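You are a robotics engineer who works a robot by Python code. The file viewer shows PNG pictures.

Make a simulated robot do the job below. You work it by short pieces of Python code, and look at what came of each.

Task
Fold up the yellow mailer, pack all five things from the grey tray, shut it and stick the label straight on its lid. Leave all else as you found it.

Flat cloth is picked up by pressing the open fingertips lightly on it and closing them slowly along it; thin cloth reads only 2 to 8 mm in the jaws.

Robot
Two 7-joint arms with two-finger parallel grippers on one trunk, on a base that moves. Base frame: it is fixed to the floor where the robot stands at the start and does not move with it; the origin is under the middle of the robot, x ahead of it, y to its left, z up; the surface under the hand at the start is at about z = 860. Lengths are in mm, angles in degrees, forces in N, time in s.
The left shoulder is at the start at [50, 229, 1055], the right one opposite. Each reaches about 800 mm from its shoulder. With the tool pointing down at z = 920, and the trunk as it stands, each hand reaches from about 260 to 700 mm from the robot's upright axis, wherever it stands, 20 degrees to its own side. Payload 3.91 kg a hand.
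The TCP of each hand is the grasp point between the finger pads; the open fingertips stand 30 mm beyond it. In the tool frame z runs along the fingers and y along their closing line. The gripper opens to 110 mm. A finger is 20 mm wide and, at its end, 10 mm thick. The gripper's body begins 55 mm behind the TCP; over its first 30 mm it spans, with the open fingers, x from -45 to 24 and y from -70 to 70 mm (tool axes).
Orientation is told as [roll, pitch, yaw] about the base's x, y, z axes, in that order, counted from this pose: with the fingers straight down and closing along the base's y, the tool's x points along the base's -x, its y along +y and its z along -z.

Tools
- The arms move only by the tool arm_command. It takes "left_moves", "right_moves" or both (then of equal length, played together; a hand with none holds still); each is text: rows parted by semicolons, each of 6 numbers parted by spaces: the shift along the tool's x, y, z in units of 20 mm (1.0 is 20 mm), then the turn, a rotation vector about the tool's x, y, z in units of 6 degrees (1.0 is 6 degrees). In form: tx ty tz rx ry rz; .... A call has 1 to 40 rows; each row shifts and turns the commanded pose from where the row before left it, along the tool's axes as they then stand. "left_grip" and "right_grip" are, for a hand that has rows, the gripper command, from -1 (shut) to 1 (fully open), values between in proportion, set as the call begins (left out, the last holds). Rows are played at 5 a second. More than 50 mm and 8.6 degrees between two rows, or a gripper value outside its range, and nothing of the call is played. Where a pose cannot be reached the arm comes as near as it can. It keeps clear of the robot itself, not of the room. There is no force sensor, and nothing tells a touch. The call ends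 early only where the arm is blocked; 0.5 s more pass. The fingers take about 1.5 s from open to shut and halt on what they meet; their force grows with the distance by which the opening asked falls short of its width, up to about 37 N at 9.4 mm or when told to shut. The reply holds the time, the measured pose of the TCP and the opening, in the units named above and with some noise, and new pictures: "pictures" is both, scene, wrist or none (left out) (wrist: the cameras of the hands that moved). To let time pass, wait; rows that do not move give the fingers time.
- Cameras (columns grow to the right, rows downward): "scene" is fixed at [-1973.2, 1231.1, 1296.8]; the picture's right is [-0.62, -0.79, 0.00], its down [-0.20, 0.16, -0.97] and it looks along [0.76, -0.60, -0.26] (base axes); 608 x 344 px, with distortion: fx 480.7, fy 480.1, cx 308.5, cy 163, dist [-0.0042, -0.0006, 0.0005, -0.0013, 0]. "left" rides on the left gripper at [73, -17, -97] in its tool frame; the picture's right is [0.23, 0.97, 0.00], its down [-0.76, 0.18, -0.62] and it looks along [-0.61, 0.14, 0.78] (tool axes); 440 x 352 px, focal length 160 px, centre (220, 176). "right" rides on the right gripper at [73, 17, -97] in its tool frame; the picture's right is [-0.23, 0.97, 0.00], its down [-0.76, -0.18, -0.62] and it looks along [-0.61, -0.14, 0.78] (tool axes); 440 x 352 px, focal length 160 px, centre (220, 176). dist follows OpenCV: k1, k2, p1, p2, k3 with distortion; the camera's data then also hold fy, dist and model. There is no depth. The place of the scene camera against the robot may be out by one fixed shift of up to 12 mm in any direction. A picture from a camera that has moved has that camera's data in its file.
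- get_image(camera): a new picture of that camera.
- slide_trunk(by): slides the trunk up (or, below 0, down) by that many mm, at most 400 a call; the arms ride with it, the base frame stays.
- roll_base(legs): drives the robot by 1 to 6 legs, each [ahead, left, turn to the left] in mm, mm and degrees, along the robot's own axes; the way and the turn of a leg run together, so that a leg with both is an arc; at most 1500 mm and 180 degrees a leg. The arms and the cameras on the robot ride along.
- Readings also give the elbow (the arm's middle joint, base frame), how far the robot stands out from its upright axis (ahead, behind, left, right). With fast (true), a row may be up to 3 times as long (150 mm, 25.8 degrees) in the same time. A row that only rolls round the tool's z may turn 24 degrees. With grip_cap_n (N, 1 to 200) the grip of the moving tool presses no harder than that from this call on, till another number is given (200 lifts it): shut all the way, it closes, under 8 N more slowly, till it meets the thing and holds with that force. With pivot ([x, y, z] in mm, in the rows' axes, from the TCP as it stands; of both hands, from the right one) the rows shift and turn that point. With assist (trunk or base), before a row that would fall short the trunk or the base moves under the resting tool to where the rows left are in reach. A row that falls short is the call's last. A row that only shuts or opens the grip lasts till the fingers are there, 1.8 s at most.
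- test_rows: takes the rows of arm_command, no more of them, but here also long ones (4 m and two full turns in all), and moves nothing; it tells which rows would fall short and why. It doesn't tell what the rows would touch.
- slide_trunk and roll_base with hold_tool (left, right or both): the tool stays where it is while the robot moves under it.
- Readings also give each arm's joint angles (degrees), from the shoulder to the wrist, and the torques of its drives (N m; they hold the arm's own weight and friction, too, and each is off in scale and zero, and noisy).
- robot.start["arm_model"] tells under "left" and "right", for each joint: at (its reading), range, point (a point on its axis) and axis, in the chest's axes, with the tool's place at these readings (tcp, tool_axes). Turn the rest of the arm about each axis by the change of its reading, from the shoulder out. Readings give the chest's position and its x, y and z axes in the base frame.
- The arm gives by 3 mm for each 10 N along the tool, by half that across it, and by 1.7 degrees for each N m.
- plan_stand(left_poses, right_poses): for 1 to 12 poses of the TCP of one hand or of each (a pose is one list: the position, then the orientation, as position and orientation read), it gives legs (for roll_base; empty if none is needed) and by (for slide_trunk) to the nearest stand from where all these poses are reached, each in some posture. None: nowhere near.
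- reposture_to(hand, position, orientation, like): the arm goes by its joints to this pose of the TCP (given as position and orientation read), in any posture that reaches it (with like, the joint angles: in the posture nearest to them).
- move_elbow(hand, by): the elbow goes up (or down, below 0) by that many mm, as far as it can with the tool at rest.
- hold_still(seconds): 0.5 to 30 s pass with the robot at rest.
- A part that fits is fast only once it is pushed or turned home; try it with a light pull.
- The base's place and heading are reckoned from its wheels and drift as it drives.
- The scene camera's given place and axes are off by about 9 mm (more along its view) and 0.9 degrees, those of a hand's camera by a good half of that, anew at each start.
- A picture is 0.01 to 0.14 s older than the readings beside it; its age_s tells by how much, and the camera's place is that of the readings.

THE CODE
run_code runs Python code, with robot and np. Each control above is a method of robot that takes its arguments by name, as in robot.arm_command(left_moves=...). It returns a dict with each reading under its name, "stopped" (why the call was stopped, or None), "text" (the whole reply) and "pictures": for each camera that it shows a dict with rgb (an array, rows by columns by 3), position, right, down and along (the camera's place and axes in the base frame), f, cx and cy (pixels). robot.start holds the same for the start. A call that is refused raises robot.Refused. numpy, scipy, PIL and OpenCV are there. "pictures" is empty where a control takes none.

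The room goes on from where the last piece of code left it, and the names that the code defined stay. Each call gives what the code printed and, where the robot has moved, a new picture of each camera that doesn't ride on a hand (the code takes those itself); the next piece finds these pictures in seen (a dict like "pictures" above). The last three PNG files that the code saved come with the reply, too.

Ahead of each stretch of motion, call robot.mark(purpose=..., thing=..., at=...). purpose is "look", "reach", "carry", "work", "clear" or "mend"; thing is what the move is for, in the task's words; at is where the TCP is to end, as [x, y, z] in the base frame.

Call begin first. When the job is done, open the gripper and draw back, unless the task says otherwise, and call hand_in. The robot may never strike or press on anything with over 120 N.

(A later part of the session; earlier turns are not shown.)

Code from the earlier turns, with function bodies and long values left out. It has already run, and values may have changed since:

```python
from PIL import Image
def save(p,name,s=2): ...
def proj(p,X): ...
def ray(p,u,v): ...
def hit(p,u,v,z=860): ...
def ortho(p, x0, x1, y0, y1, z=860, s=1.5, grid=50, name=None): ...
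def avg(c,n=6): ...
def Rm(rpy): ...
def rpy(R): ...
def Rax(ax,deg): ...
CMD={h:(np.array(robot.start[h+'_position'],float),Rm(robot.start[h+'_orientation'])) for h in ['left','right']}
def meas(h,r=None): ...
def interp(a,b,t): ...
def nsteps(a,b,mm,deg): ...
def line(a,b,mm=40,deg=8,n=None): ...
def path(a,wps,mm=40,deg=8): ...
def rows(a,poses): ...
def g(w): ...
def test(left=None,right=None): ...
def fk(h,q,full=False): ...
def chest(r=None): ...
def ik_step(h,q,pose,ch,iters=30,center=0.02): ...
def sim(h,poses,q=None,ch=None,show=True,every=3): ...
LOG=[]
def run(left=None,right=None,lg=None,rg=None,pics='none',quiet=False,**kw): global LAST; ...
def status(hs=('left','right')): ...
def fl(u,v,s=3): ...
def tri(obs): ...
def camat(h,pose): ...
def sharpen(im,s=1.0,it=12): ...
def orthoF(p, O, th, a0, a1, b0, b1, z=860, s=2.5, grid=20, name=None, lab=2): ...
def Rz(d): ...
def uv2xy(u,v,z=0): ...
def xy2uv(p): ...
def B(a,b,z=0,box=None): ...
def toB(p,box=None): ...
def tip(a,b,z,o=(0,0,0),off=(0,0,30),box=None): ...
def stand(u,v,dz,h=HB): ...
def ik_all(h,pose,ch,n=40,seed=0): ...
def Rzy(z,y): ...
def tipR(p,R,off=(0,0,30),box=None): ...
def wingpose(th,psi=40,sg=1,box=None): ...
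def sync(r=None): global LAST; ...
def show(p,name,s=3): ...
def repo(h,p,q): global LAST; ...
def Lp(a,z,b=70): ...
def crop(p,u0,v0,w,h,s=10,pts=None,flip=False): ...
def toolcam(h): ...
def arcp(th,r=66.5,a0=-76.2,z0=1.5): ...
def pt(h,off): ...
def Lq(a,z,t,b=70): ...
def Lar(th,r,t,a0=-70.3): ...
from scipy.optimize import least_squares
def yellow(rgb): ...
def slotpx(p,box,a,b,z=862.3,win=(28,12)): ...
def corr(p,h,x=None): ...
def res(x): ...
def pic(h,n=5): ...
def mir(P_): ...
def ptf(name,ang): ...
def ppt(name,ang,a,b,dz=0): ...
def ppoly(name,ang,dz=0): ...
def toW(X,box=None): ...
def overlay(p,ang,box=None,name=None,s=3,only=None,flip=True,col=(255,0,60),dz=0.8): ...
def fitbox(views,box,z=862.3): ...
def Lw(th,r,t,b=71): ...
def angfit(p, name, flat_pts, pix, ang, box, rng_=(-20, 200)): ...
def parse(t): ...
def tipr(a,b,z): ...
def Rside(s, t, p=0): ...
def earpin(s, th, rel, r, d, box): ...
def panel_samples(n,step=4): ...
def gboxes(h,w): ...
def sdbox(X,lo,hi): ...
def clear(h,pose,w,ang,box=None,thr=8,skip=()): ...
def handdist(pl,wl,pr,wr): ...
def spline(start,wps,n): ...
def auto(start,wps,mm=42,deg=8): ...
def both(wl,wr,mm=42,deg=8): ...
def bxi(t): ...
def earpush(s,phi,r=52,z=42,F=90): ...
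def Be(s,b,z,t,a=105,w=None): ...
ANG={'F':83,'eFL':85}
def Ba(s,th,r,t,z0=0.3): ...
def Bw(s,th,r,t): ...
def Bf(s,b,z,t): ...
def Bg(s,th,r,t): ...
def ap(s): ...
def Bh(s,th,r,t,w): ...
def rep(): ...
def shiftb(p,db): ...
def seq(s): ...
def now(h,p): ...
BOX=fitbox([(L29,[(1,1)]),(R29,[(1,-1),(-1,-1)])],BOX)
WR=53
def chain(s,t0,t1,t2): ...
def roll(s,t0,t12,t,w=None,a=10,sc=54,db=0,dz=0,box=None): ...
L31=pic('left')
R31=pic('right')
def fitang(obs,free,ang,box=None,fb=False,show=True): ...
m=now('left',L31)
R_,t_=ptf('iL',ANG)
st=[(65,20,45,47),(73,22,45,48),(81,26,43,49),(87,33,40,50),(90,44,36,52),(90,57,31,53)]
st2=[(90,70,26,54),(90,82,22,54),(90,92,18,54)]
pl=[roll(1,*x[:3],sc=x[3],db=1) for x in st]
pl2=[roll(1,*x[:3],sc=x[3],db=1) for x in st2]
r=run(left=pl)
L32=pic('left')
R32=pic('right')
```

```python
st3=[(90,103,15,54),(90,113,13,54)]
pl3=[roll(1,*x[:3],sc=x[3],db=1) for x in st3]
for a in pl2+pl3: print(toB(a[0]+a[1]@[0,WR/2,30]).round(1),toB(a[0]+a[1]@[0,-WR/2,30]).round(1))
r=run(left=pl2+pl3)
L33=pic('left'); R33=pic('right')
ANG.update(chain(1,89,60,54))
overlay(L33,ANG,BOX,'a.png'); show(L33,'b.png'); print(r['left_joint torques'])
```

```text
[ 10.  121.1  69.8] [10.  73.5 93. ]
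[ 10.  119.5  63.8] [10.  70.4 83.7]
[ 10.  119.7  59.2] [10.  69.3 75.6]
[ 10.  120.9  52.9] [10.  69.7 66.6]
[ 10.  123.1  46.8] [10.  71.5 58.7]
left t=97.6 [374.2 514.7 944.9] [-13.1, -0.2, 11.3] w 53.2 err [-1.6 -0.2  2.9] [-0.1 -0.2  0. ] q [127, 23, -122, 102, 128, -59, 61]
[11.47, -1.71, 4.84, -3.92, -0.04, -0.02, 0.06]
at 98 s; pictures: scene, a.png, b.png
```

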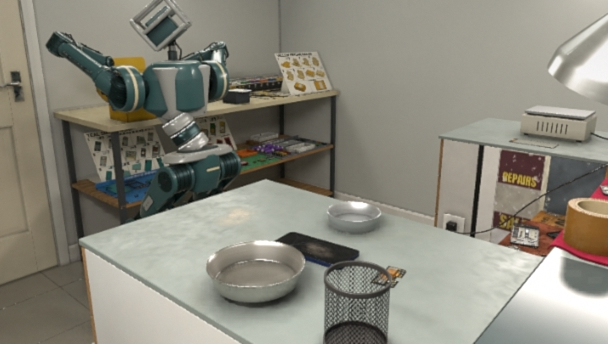

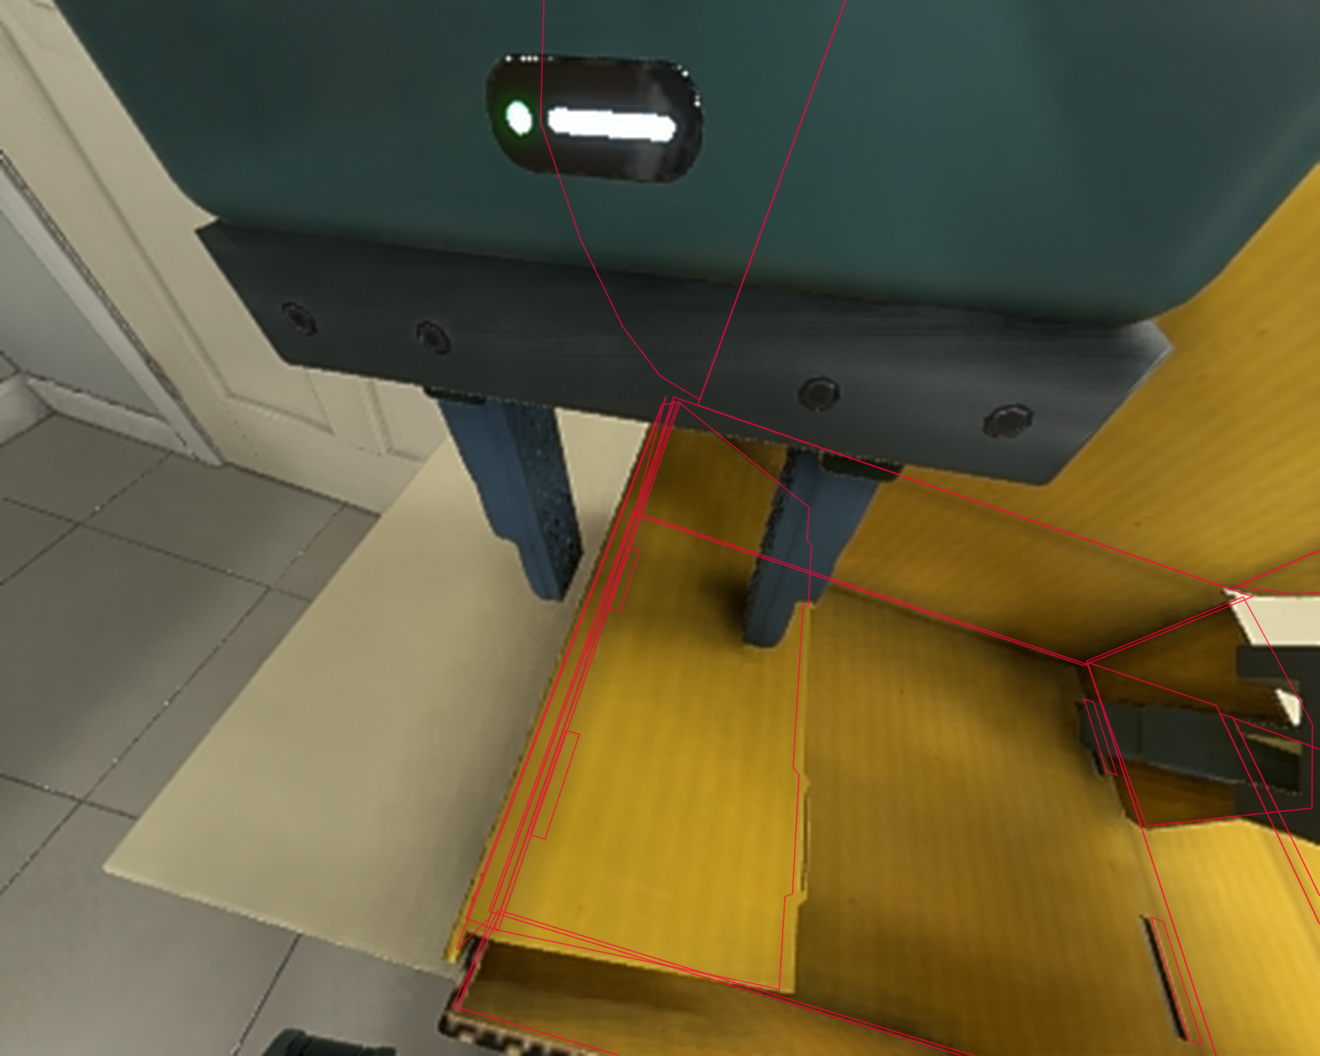

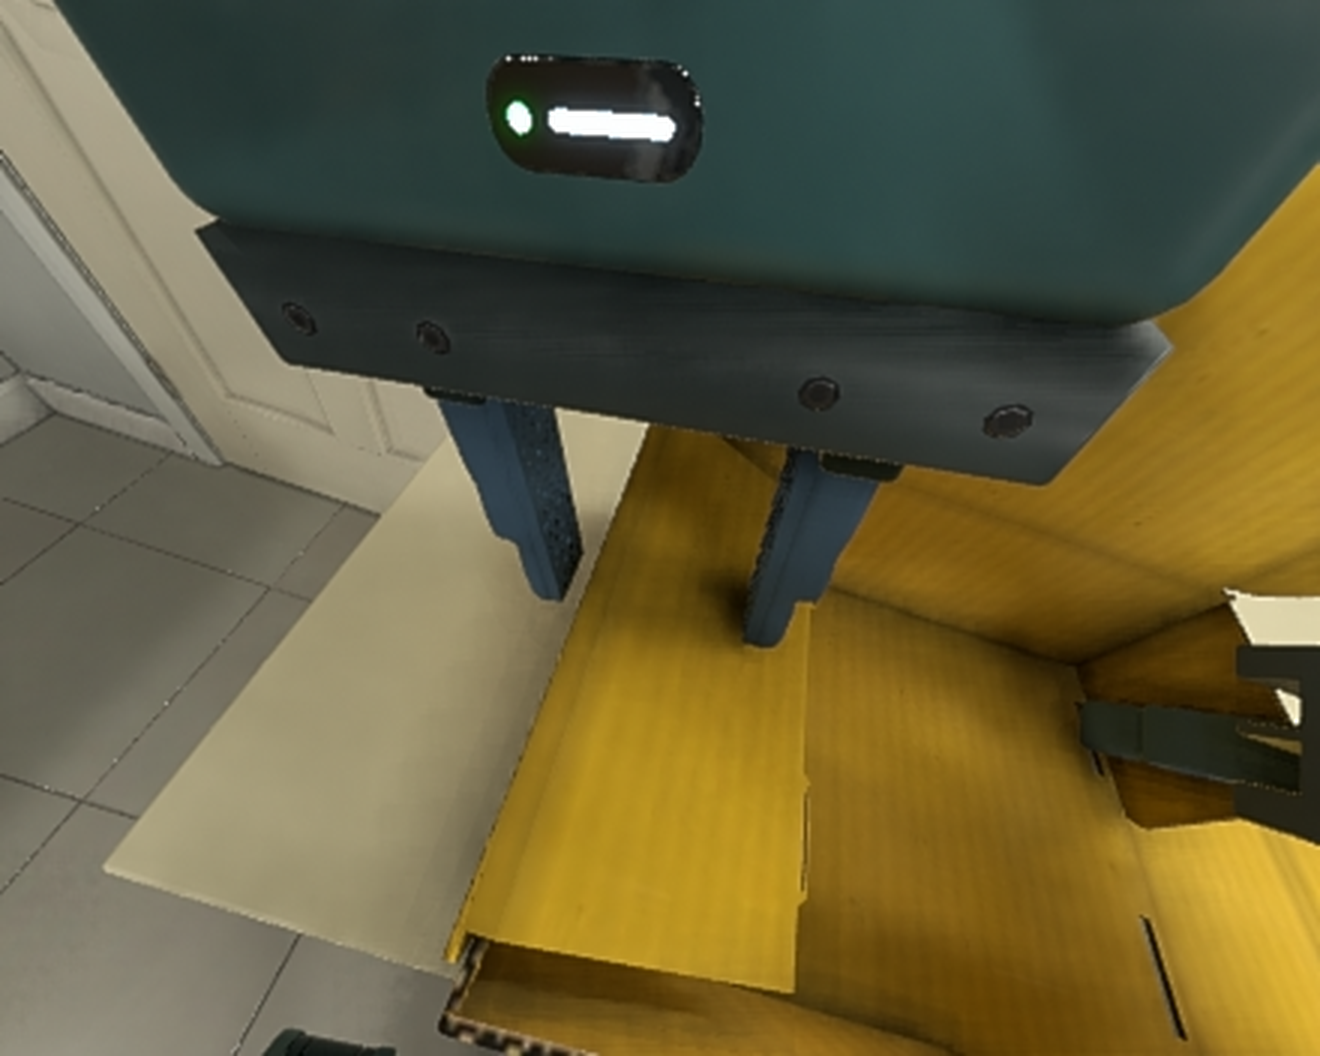

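```python
def rollw(s,t12,t,w,db=1,dz=0,t0=90,sc=54):
    p=roll(s,t0,t12,t,w=w,sc=sc,db=db,dz=dz); return p
for t12s,ts,w in [((122,131),(11,9),45),((140,148),(7,5),36),((155,162),(3,1.5),26)]:
    ps=[rollw(1,a,b,w) for a,b in zip(t12s,ts)]
    print(w,[ (toB(a[0]+a[1]@[0,w/2,30]).round(1).tolist(),toB(a[0]+a[1]@[0,-w/2,30]).round(1).tolist()) for a in ps])
    r=run(left=ps,lg=w)
    if np.linalg.norm(meas('left')[0]-CMD['left'][0])>7: break
L34=pic('left'); R34=pic('right')
ANG.update(chain(1,89,82,80))
overlay(L34,ANG,BOX,'a.png'); show(L34,'b.png'); print(r['left_joint torques'])
```

```text
45 [([10.0, 118.4, 43.4], [10.0, 74.2, 52.0]), ([10.0, 122.3, 38.8], [10.0, 77.9, 45.8])]
left t=98.5 [375.9 515.7 932.9] [-9.1, -0.1, 11.2] w 45.5 err [0.2 0.  1. ] [-0.1 -0.1 -0.1] q [126, 20, -124, 101, 127, -60, 62]
36 [([10.0, 118.2, 35.9], [10.0, 82.5, 40.3]), ([10.0, 123.0, 32.9], [10.0, 87.2, 36.0])]
left t=99.4 [375.5 517.4 926.5] [-5.1, -0.3, 11.2] w 33.7 err [ 0.4 -1.1  2.2] [-0.  -0.3 -0.1] q [127, 18, -125, 100, 126, -62, 64]
26 [([10.0, 117.7, 31.5], [10.0, 91.7, 32.9]), ([10.0, 122.6, 29.6], [10.0, 96.6, 30.3])]
left t=100.2 [372.9 521.5 921.8] [-1.5, 0.1, 11.5] w 26.2 err [-1.7  0.3  1.9] [-0.   0.1  0.2] q [128, 16, -126, 99, 126, -63, 64]
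[12.76, -0.14, 4.77, -3.94, -0.12, -0.58, 0.03]
at 100 s; pictures: scene, a.png, b.png
```

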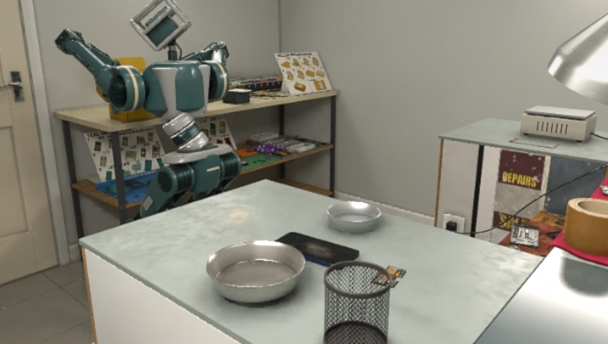

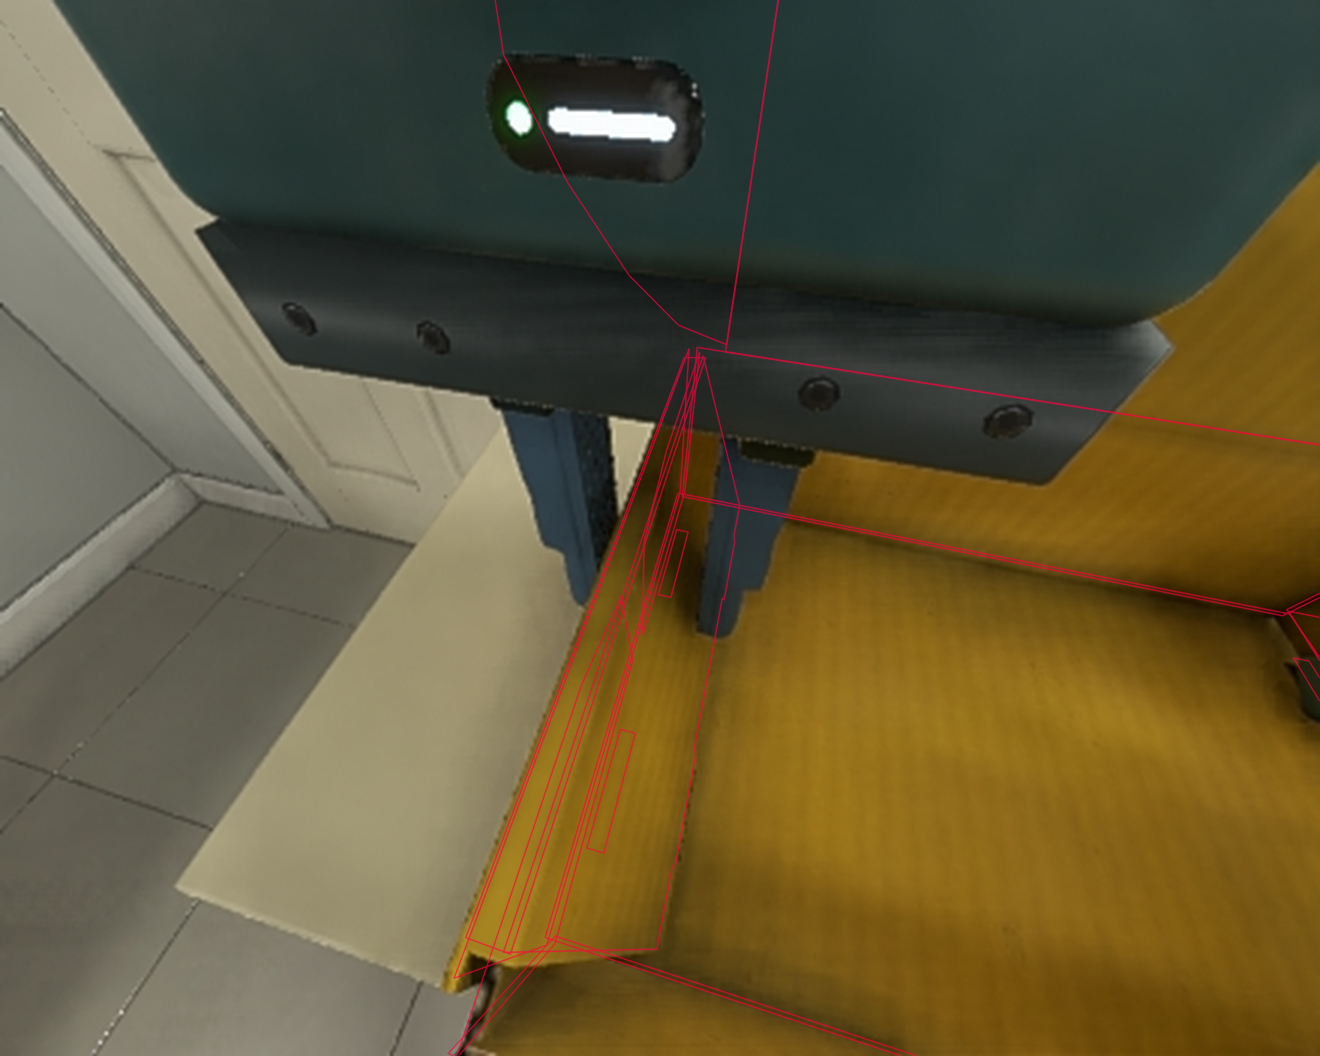

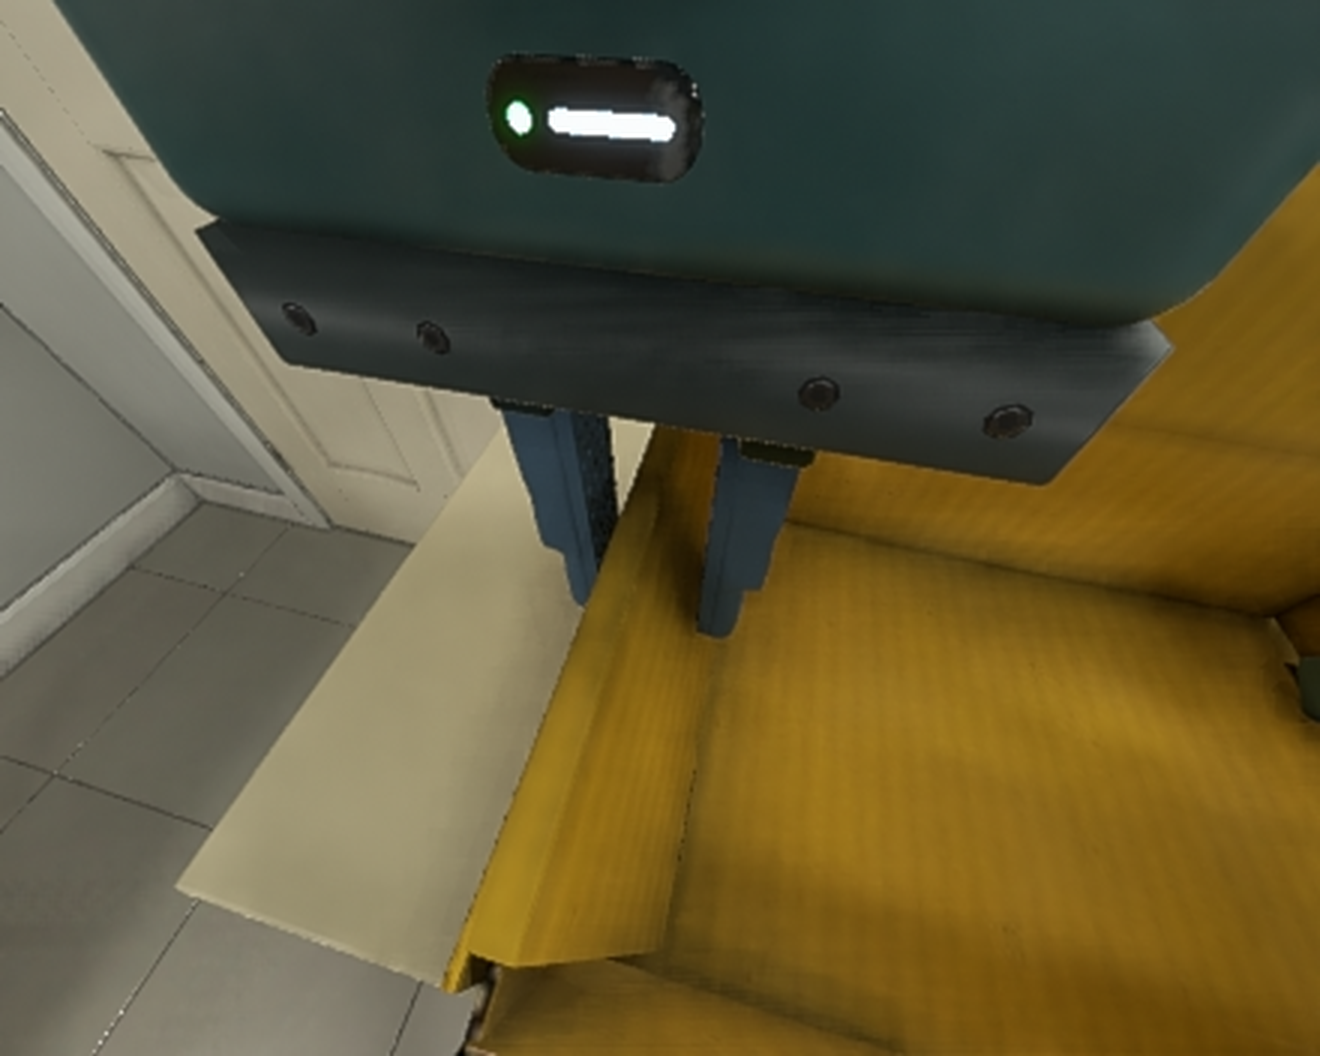

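```python
def tl(b,z,a=10): return tip(a,b,z)
r=run(left=[tl(112,30),tl(113.5,30.5)],lg=16)
r=run(left=[tl(115,30.5),tl(115,30.5)],lg=0)
print(r['text'])
L35=pic('left'); R35=pic('right')
ANG.update(chain(1,90,90,90))
overlay(L35,ANG,BOX,'a.png'); show(L35,'b.png')
```

```text
left t=100.8 [373.2 523.4 921.2] [-0.8, -0.2, 11.4] w 18.3 err [-0.8 -0.8  0.7] [-0.7 -0.4  0.1] q [128, 15, -127, 99, 126, -64, 64]
left t=101.8 [372.9 528.4 923.4] [-0.2, -0.2, 11.4] w 8.4 err [-0.8  2.7  2.9] [-0.2 -0.2  0.1] q [128, 16, -127, 99, 126, -64, 64]
clock: 101.8
left_position: [372.9, 528.4, 923.4]
left_orientation: [-0.2, -0.2, 11.4]
left_width: 8.4
left_joint angles: [127.9, 15.5, -126.8, 99.3, 125.8, -64.2, 64.2]
left_joint torques: [13.22, -0.71, 4.57, -2.73, 0.19, -0.28, 0.02]
left_elbow: [195.9, 738.0, 1230.9]
right_position: [439.4, 305.1, 895.1]
right_orientation: [0.2, -23.4, 11.5]
right_width: 2.4
right_joint angles: [121.8, 42.8, -124.6, 119.9, 80.6, -61.4, 76.5]
right_joint torques: [7.55, -1.19, 2.56, -1.74, 0.09, -0.37, 0.09]
right_elbow: [289.7, 15.3, 1169.0]
left joints allow a turn about the tool's z of: [240.0, -120.0]
trunk travel left (down, up): [-274.0, 229.0]
robot x, y, heading: [-40.3, 393.2, 10.4]
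stands out: [482.0, 295.0, 362.0, 498.0]
chest position: [-44.3, 389.8, 1054.0]
chest axes: [[0.9834, 0.1813, 0.0009], [-0.1813, 0.9834, -0.0004], [-0.0009, 0.0002, 1.0]]
at 102 s; pictures: scene, a.png, b.png
```

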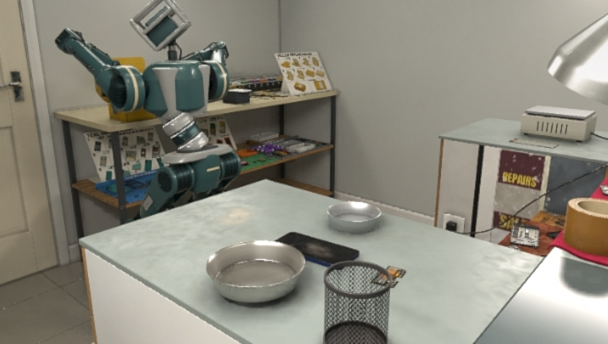

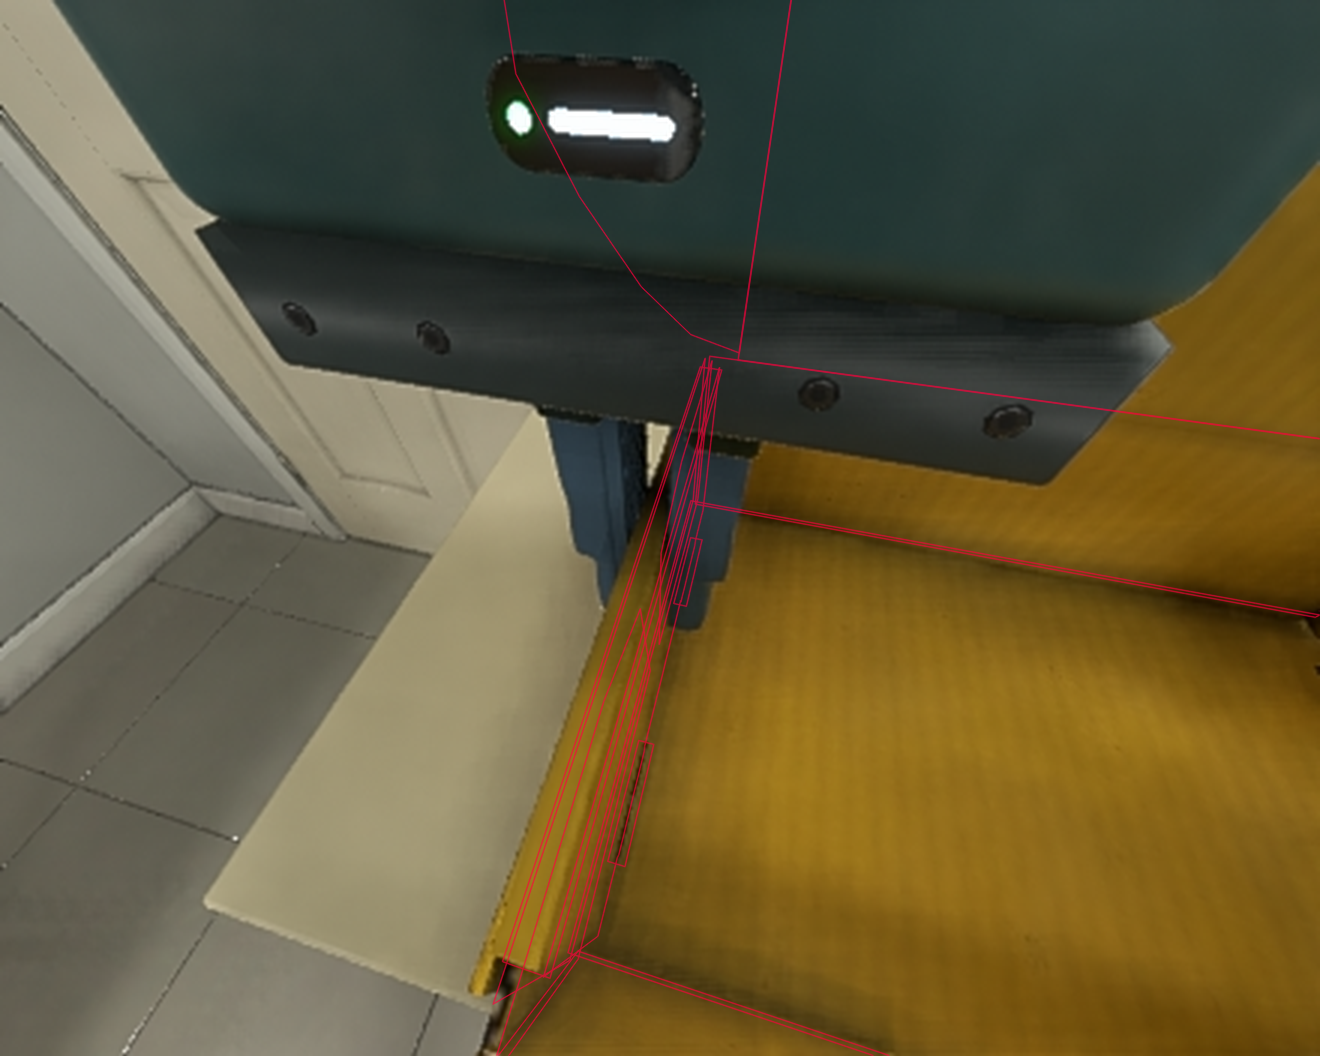

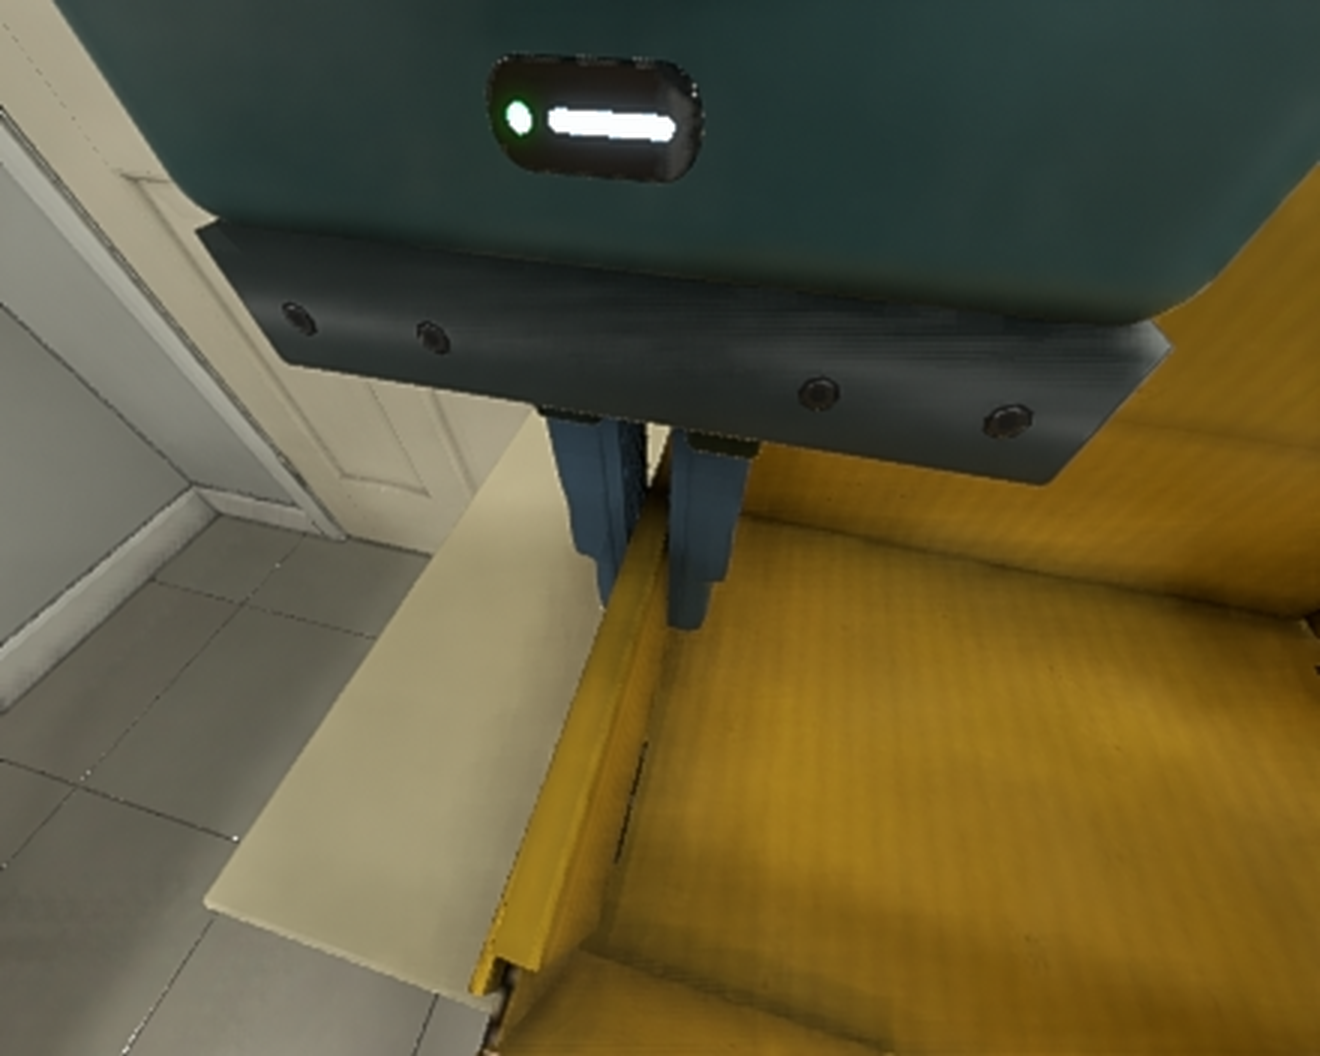

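```python
print([t for t in LOG if 'click' in t.lower()])
print(LOG[-2])
L35=pic('left',12)
f=L35['rgb'][::-1,::-1]
Image.fromarray(f[225:352,140:250]).resize((110*9,127*9),Image.LANCZOS).save('a.png')
R35=pic('right',8); overlay(R35,ANG,BOX,'b.png');
```

```text
[]
clock: 100.8
left_position: [373.2, 523.4, 921.2]
left_orientation: [-0.8, -0.2, 11.4]
left_width: 18.3
left_joint angles: [127.7, 15.4, -126.6, 99.3, 126.0, -63.6, 64.3]
left_joint torques: [13.02, 1.27, 3.42, -2.68, -0.28, -1.46, 0.01]
left_elbow: [193.9, 735.0, 1231.9]
right_position: [439.3, 305.2, 895.1]
right_orientation: [0.3, -23.4, 11.5]
right_width: 2.4
right_joint angles: [121.8, 42.9, -124.6, 120.0, 80.6, -61.3, 76.4]
right_joint torques: [7.55, -1.33, 2.25, -2.08, 0.2, -0.79, 0.1]
right_elbow: [286.8, 20.0, 1170.4]
left joints allow a turn about the tool's z of: [240.0, -120.0]
trunk travel left (down, up): [-274.0, 229.0]
robot x, y, heading: [-40.3, 393.2, 10.4]
stands out: [482.0, 295.0, 361.0, 498.0]
chest position: [-44.0, 389.5, 1053.9]
chest axes: [[0.9835, 0.1811, 0.0006], [-0.1811, 0.9835, -0.0001], [-0.0006, 0.0, 1.0]]
at 102 s; pictures: a.png, b.png
```

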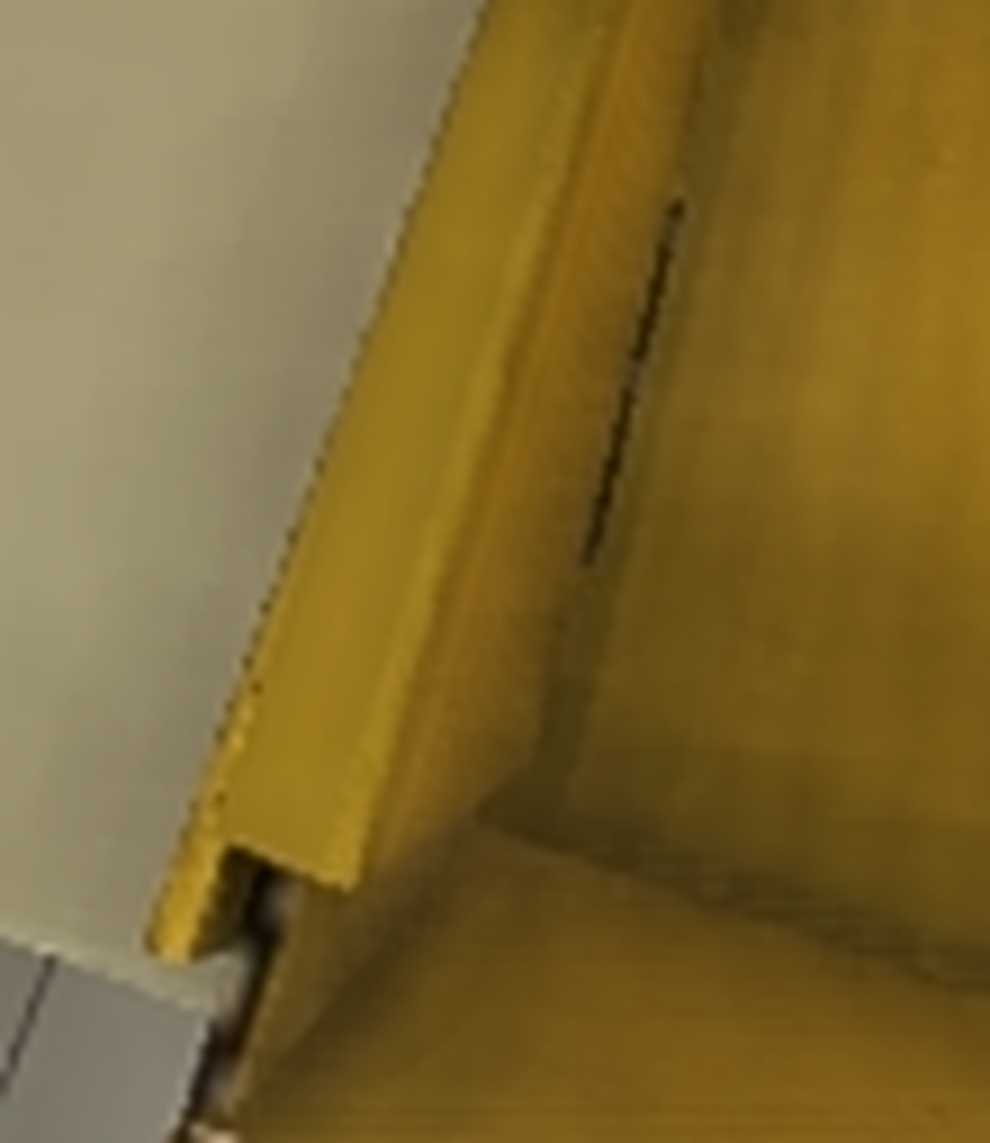

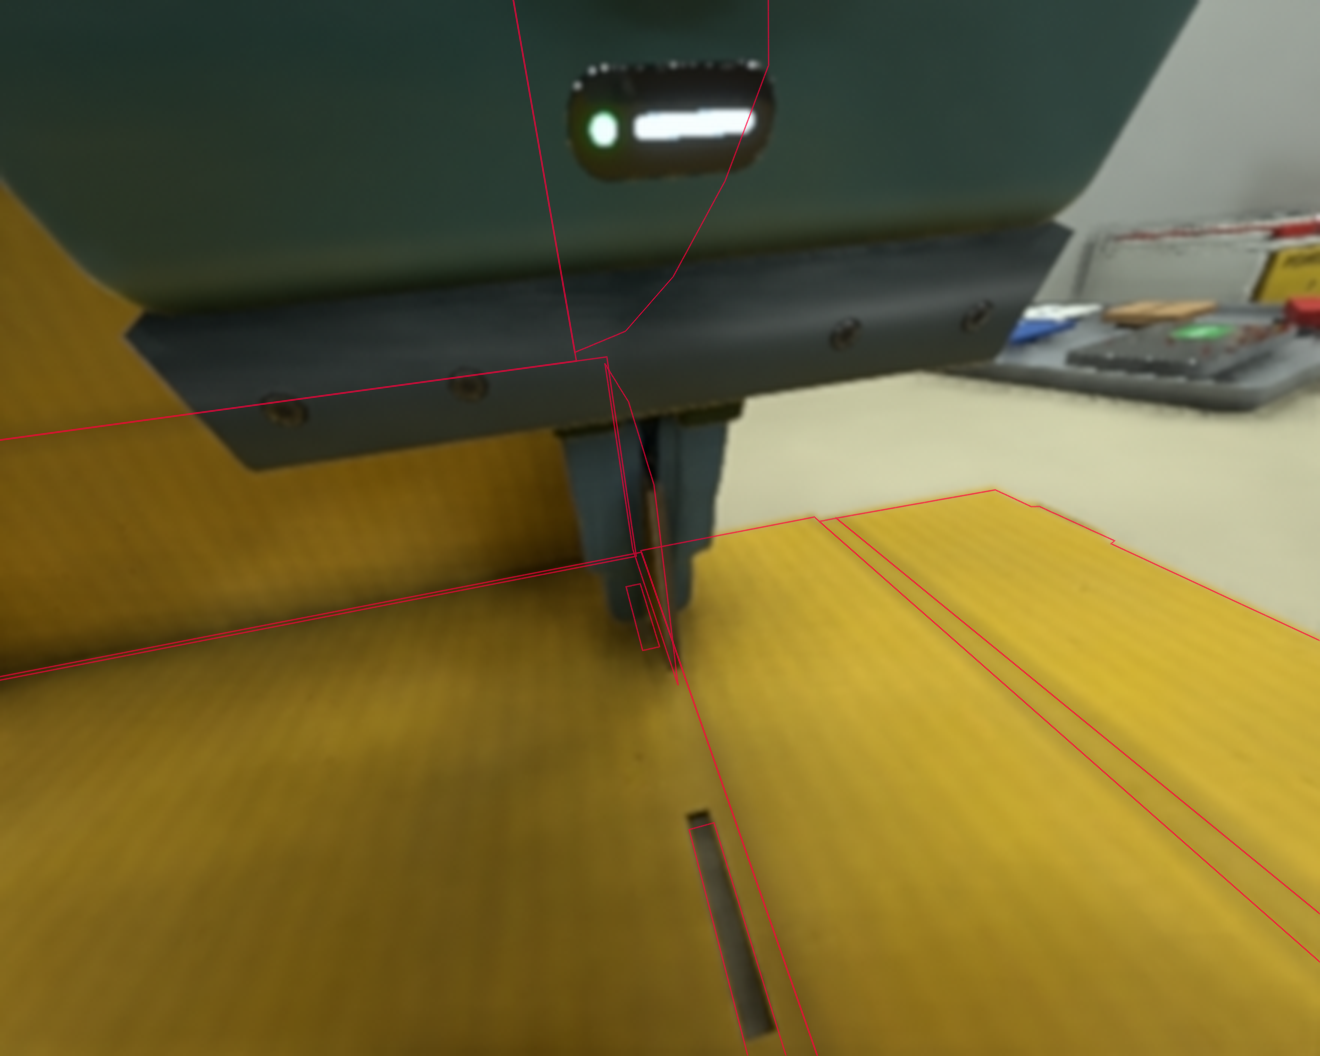

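```python
robot.mark(purpose='work',thing='left inner wall of the yellow mailer',at=tl(116,14)[0].round().tolist())
r=run(left=[tl(115.5,30),tl(116,26),tl(116,22),tl(116,18),tl(116,14)],lg=0,grip_cap_n=10)
print(r['left_joint torques'],[l for l in r['text'].split('\n') if ': ' not in l])
L36=pic('left',8)
r=run(left=[tl(114,16),tl(113,17)],lg=18,grip_cap_n=200)
print(r['left_joint torques'],[l for l in r['text'].split('\n') if ': ' not in l])
L37=pic('left',8)
Image.fromarray(np.hstack([p['rgb'][::-1,::-1][130:352,140:270] for p in (L35,L36,L37)])).resize((390*4,222*4),Image.LANCZOS).save('a.png')
overlay(L37,ANG,BOX,'b.png');
```

```text
left t=103.4 [372.2 527.5 911.5] [0.1, -0.3, 11.3] w 9.2 err [-1.3  0.8  7.5] [ 0.2 -0.3  0. ] q [127, 15, -127, 100, 125, -63, 65]
[7.88, -1.44, 2.85, -0.24, 0.05, 0.12, 0.1] []
left t=104.3 [372.4 523.5 908.2] [0.1, -0.3, 11.3] w 18.0 err [-1.6 -0.2  1.2] [ 0.2 -0.3  0. ] q [126, 15, -127, 100, 124, -63, 66]
[14.16, 0.57, 5.6, -3.7, 0.13, -0.07, 0.01] []
at 104 s; pictures: scene, a.png, b.png
```

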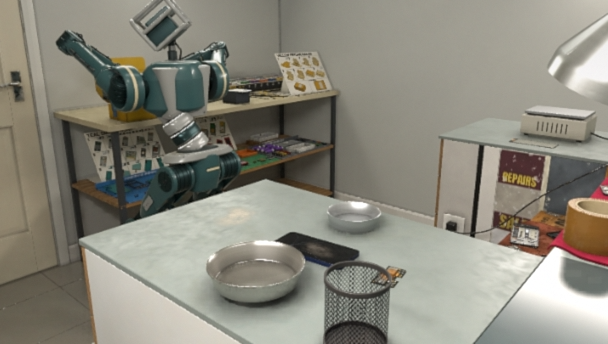

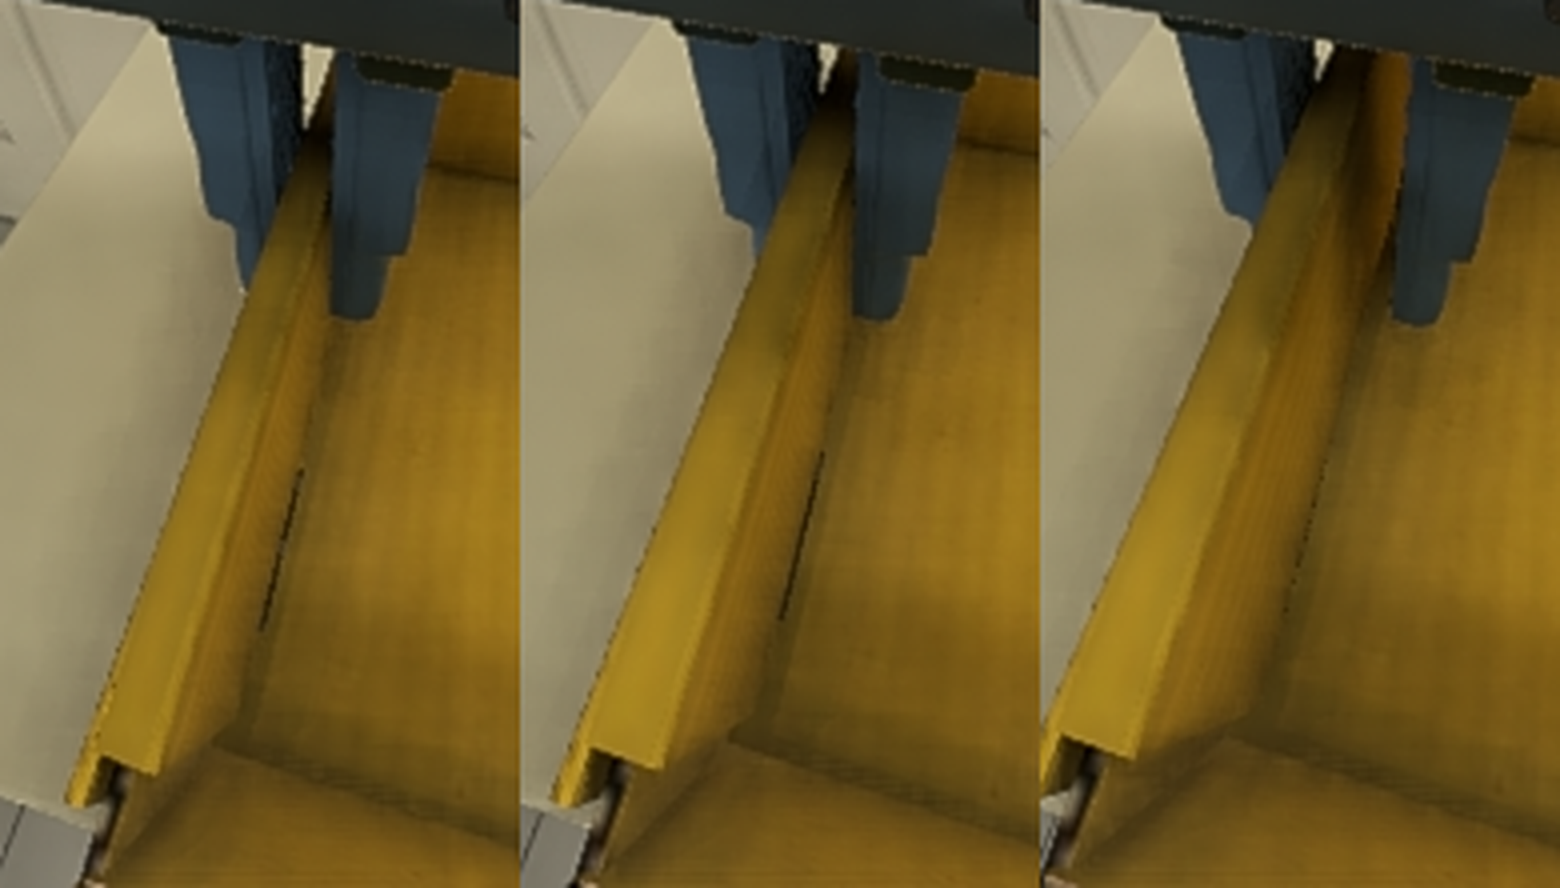

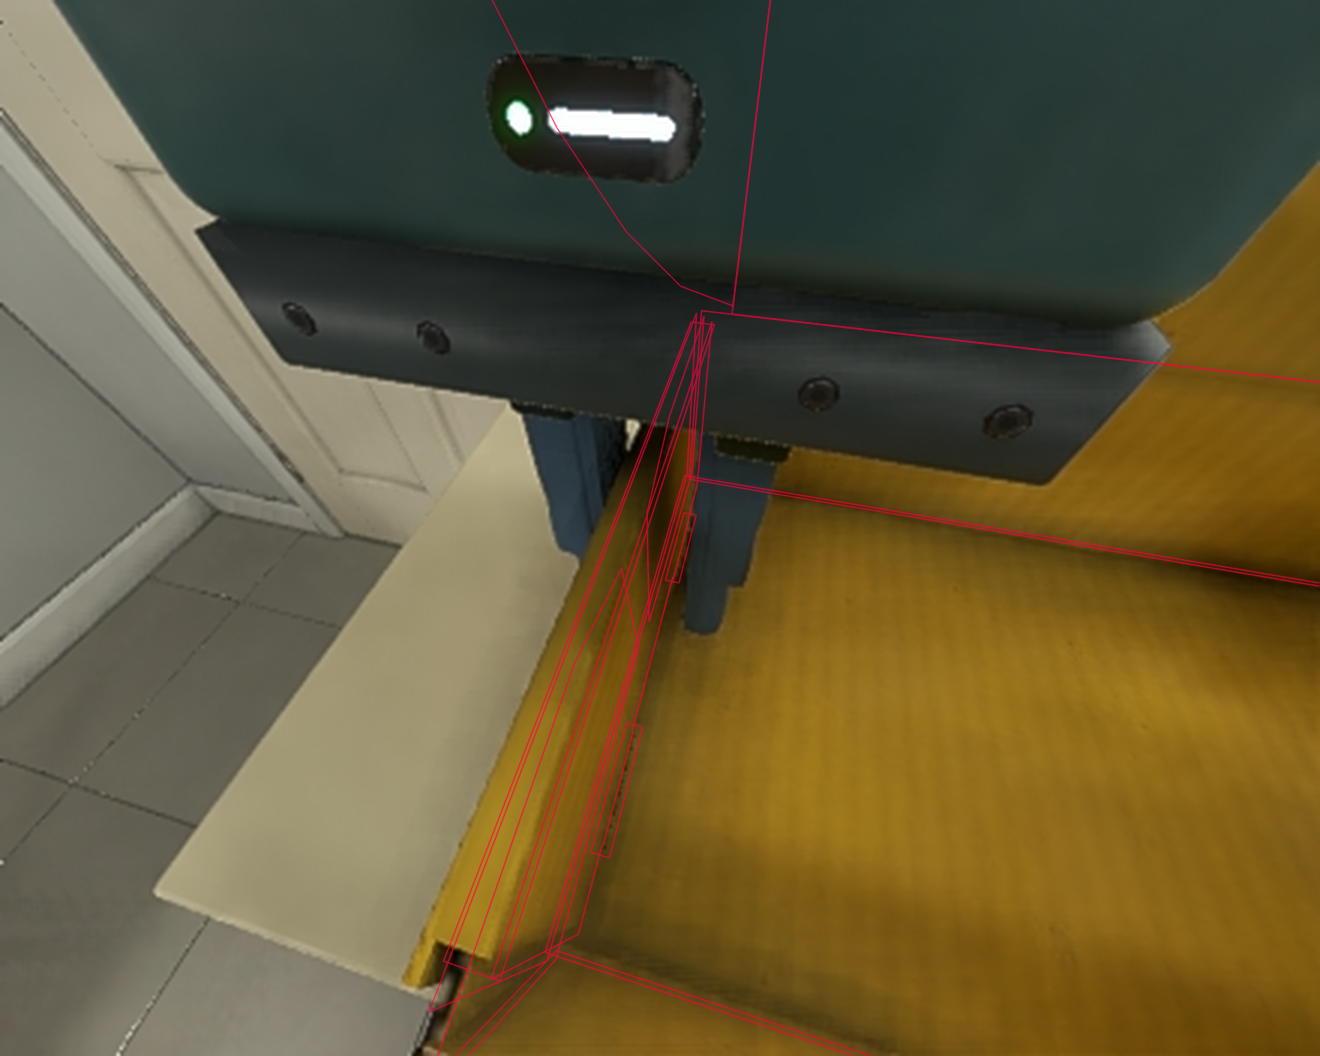

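```python
ANG.update(F=84,K=87,eKR=84)
def earpush2(s,phi,da=-5.5):
    p=earpush(s,phi); return (p[0]+Rz(BOX['th'])@np.array([da,-0.5,0]),p[1])
c=CMD['right']
wr=[(c[0]-c[1][:,2]*92,c[1]),tipR((-45,-150,100),Rax([0,1,0],-10)@Rm([0,0,35])),tip(-104,-174,82,(0,0,80)),tip(-104,-169,42,(0,0,90))]
pr=auto(c,wr,mm=36); pe=[earpush2(-1,p) for p in (0,15,32,50,68,86,104,120,134,145,153)]
r=test(right=pr+pe); print(len(pr))
for a in pr: print(toB(a[0]).round(),clear('right',a,22,ANG,thr=6))
for a in pe: print(toB(a[0]).round(),clear('right',a,0,ANG,thr=6,skip=('eFR',)),handdist(CMD['left'],9,a,0))
```

```text
every row is in reach
20
[  22. -115.   55.] [('eKR', 'f-0', 4.6), ('eKR', 'f-1', 3.5)]
[  10. -115.   88.] [('eKR', 'f-0', 3.3)]
[  -1. -115.  111.] []
[ -10. -117.  117.] []
[ -17. -121.  121.] []
[ -24. -127.  124.] []
[ -31. -133.  127.] []
[ -38. -140.  128.] []
[ -44. -146.  129.] []
[ -51. -151.  130.] []
[ -59. -155.  129.] []
[ -67. -159.  128.] []
[ -76. -163.  127.] []
[ -84. -167.  125.] []
[ -92. -170.  123.] []
[ -98. -172.  120.] []
[-102. -174.  116.] []
[-104. -174.  110.] []
[-104. -171.   86.] [('eFR', 'f-0', -0.2)]
[-104. -169.   72.] [('eFR', 'f-0', 0.5), ('eFR', 'f-1', -4.0)]
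[ -93. -167.   72.] [] 162.3
[ -81. -169.   72.] [] 163.8
[ -66. -167.   72.] [] 161.8
[ -51. -160.   72.] [] 154.6
[ -39. -147.   72.] [] 142.4
[ -31. -131.   72.] [] 125.8
[ -28. -115.   72.] [] 110.3
[ -30. -101.   72.] [] 96.4
[-35. -89.  72.] [] 84.3
[-40. -81.  72.] [] 75.8
[-46. -75.  72.] [] 70.3
at 104 s; pictures: scene
```

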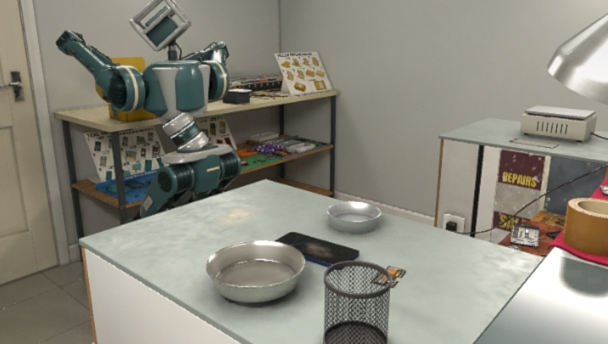

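```python
pL=pic('left'); pR=pic('right')
overlay(pL,ANG,BOX,'l.png'); overlay(pR,ANG,BOX,'r.png')
sc=robot.get_image(camera='scene')['pictures']['scene']
Image.fromarray(sc['rgb']).resize((1216,688),Image.LANCZOS).save('s.png')
for p in pr: print((toB(p[0]+p[1]@np.array([0,0,30.]))).round(0), np.round(rpy(Rz(-BOX['th'])@p[1]),0))
print()
for p in pe: print((toB(p[0]+p[1]@np.array([0,0,30.]))).round(0), np.round(rpy(Rz(-BOX['th'])@p[1]),0))
```

```text
[  33. -115.   28.] [ -0. -23.   0.]
[  21. -115.   61.] [ -0. -23.   0.]
[  11. -115.   83.] [ -0. -23.   0.]
[   2. -117.   90.] [ -1. -22.   3.]
[  -7. -121.   93.] [ -2. -20.   9.]
[ -15. -126.   96.] [ -3. -18.  15.]
[ -23. -133.   98.] [ -4. -15.  20.]
[ -31. -139.   99.] [ -5. -13.  25.]
[ -38. -146.  100.] [ -6. -10.  31.]
[ -46. -150.  100.] [-6. -8. 36.]
[ -54. -154.  100.] [-5. -7. 42.]
[ -63. -158.   99.] [-5. -6. 47.]
[ -73. -162.   97.] [-4. -4. 53.]
[ -82. -166.   95.] [-4. -3. 59.]
[ -90. -169.   93.] [-3. -2. 64.]
[ -97. -172.   90.] [-2. -1. 70.]
[-102. -174.   86.] [-1. -1. 76.]
[-104. -174.   80.] [ 0.  0. 81.]
[-104. -171.   56.] [ 0.  0. 87.]
[-104. -169.   42.] [ 0.  0. 90.]

[ -93. -167.   42.] [ 0.  0. 90.]
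[ -81. -169.   42.] [ 0.  0. 90.]
[ -66. -167.   42.] [ 0.  0. 90.]
[ -51. -160.   42.] [ 0.  0. 90.]
[ -39. -147.   42.] [ 0.  0. 90.]
[ -31. -131.   42.] [ 0.  0. 90.]
[ -28. -115.   42.] [ 0.  0. 90.]
[ -30. -101.   42.] [ 0.  0. 90.]
[-35. -89.  42.] [ 0.  0. 90.]
[-40. -81.  42.] [ 0.  0. 90.]
[-46. -75.  42.] [ 0.  0. 90.]
at 104 s; pictures: l.png, r.png, s.png
```

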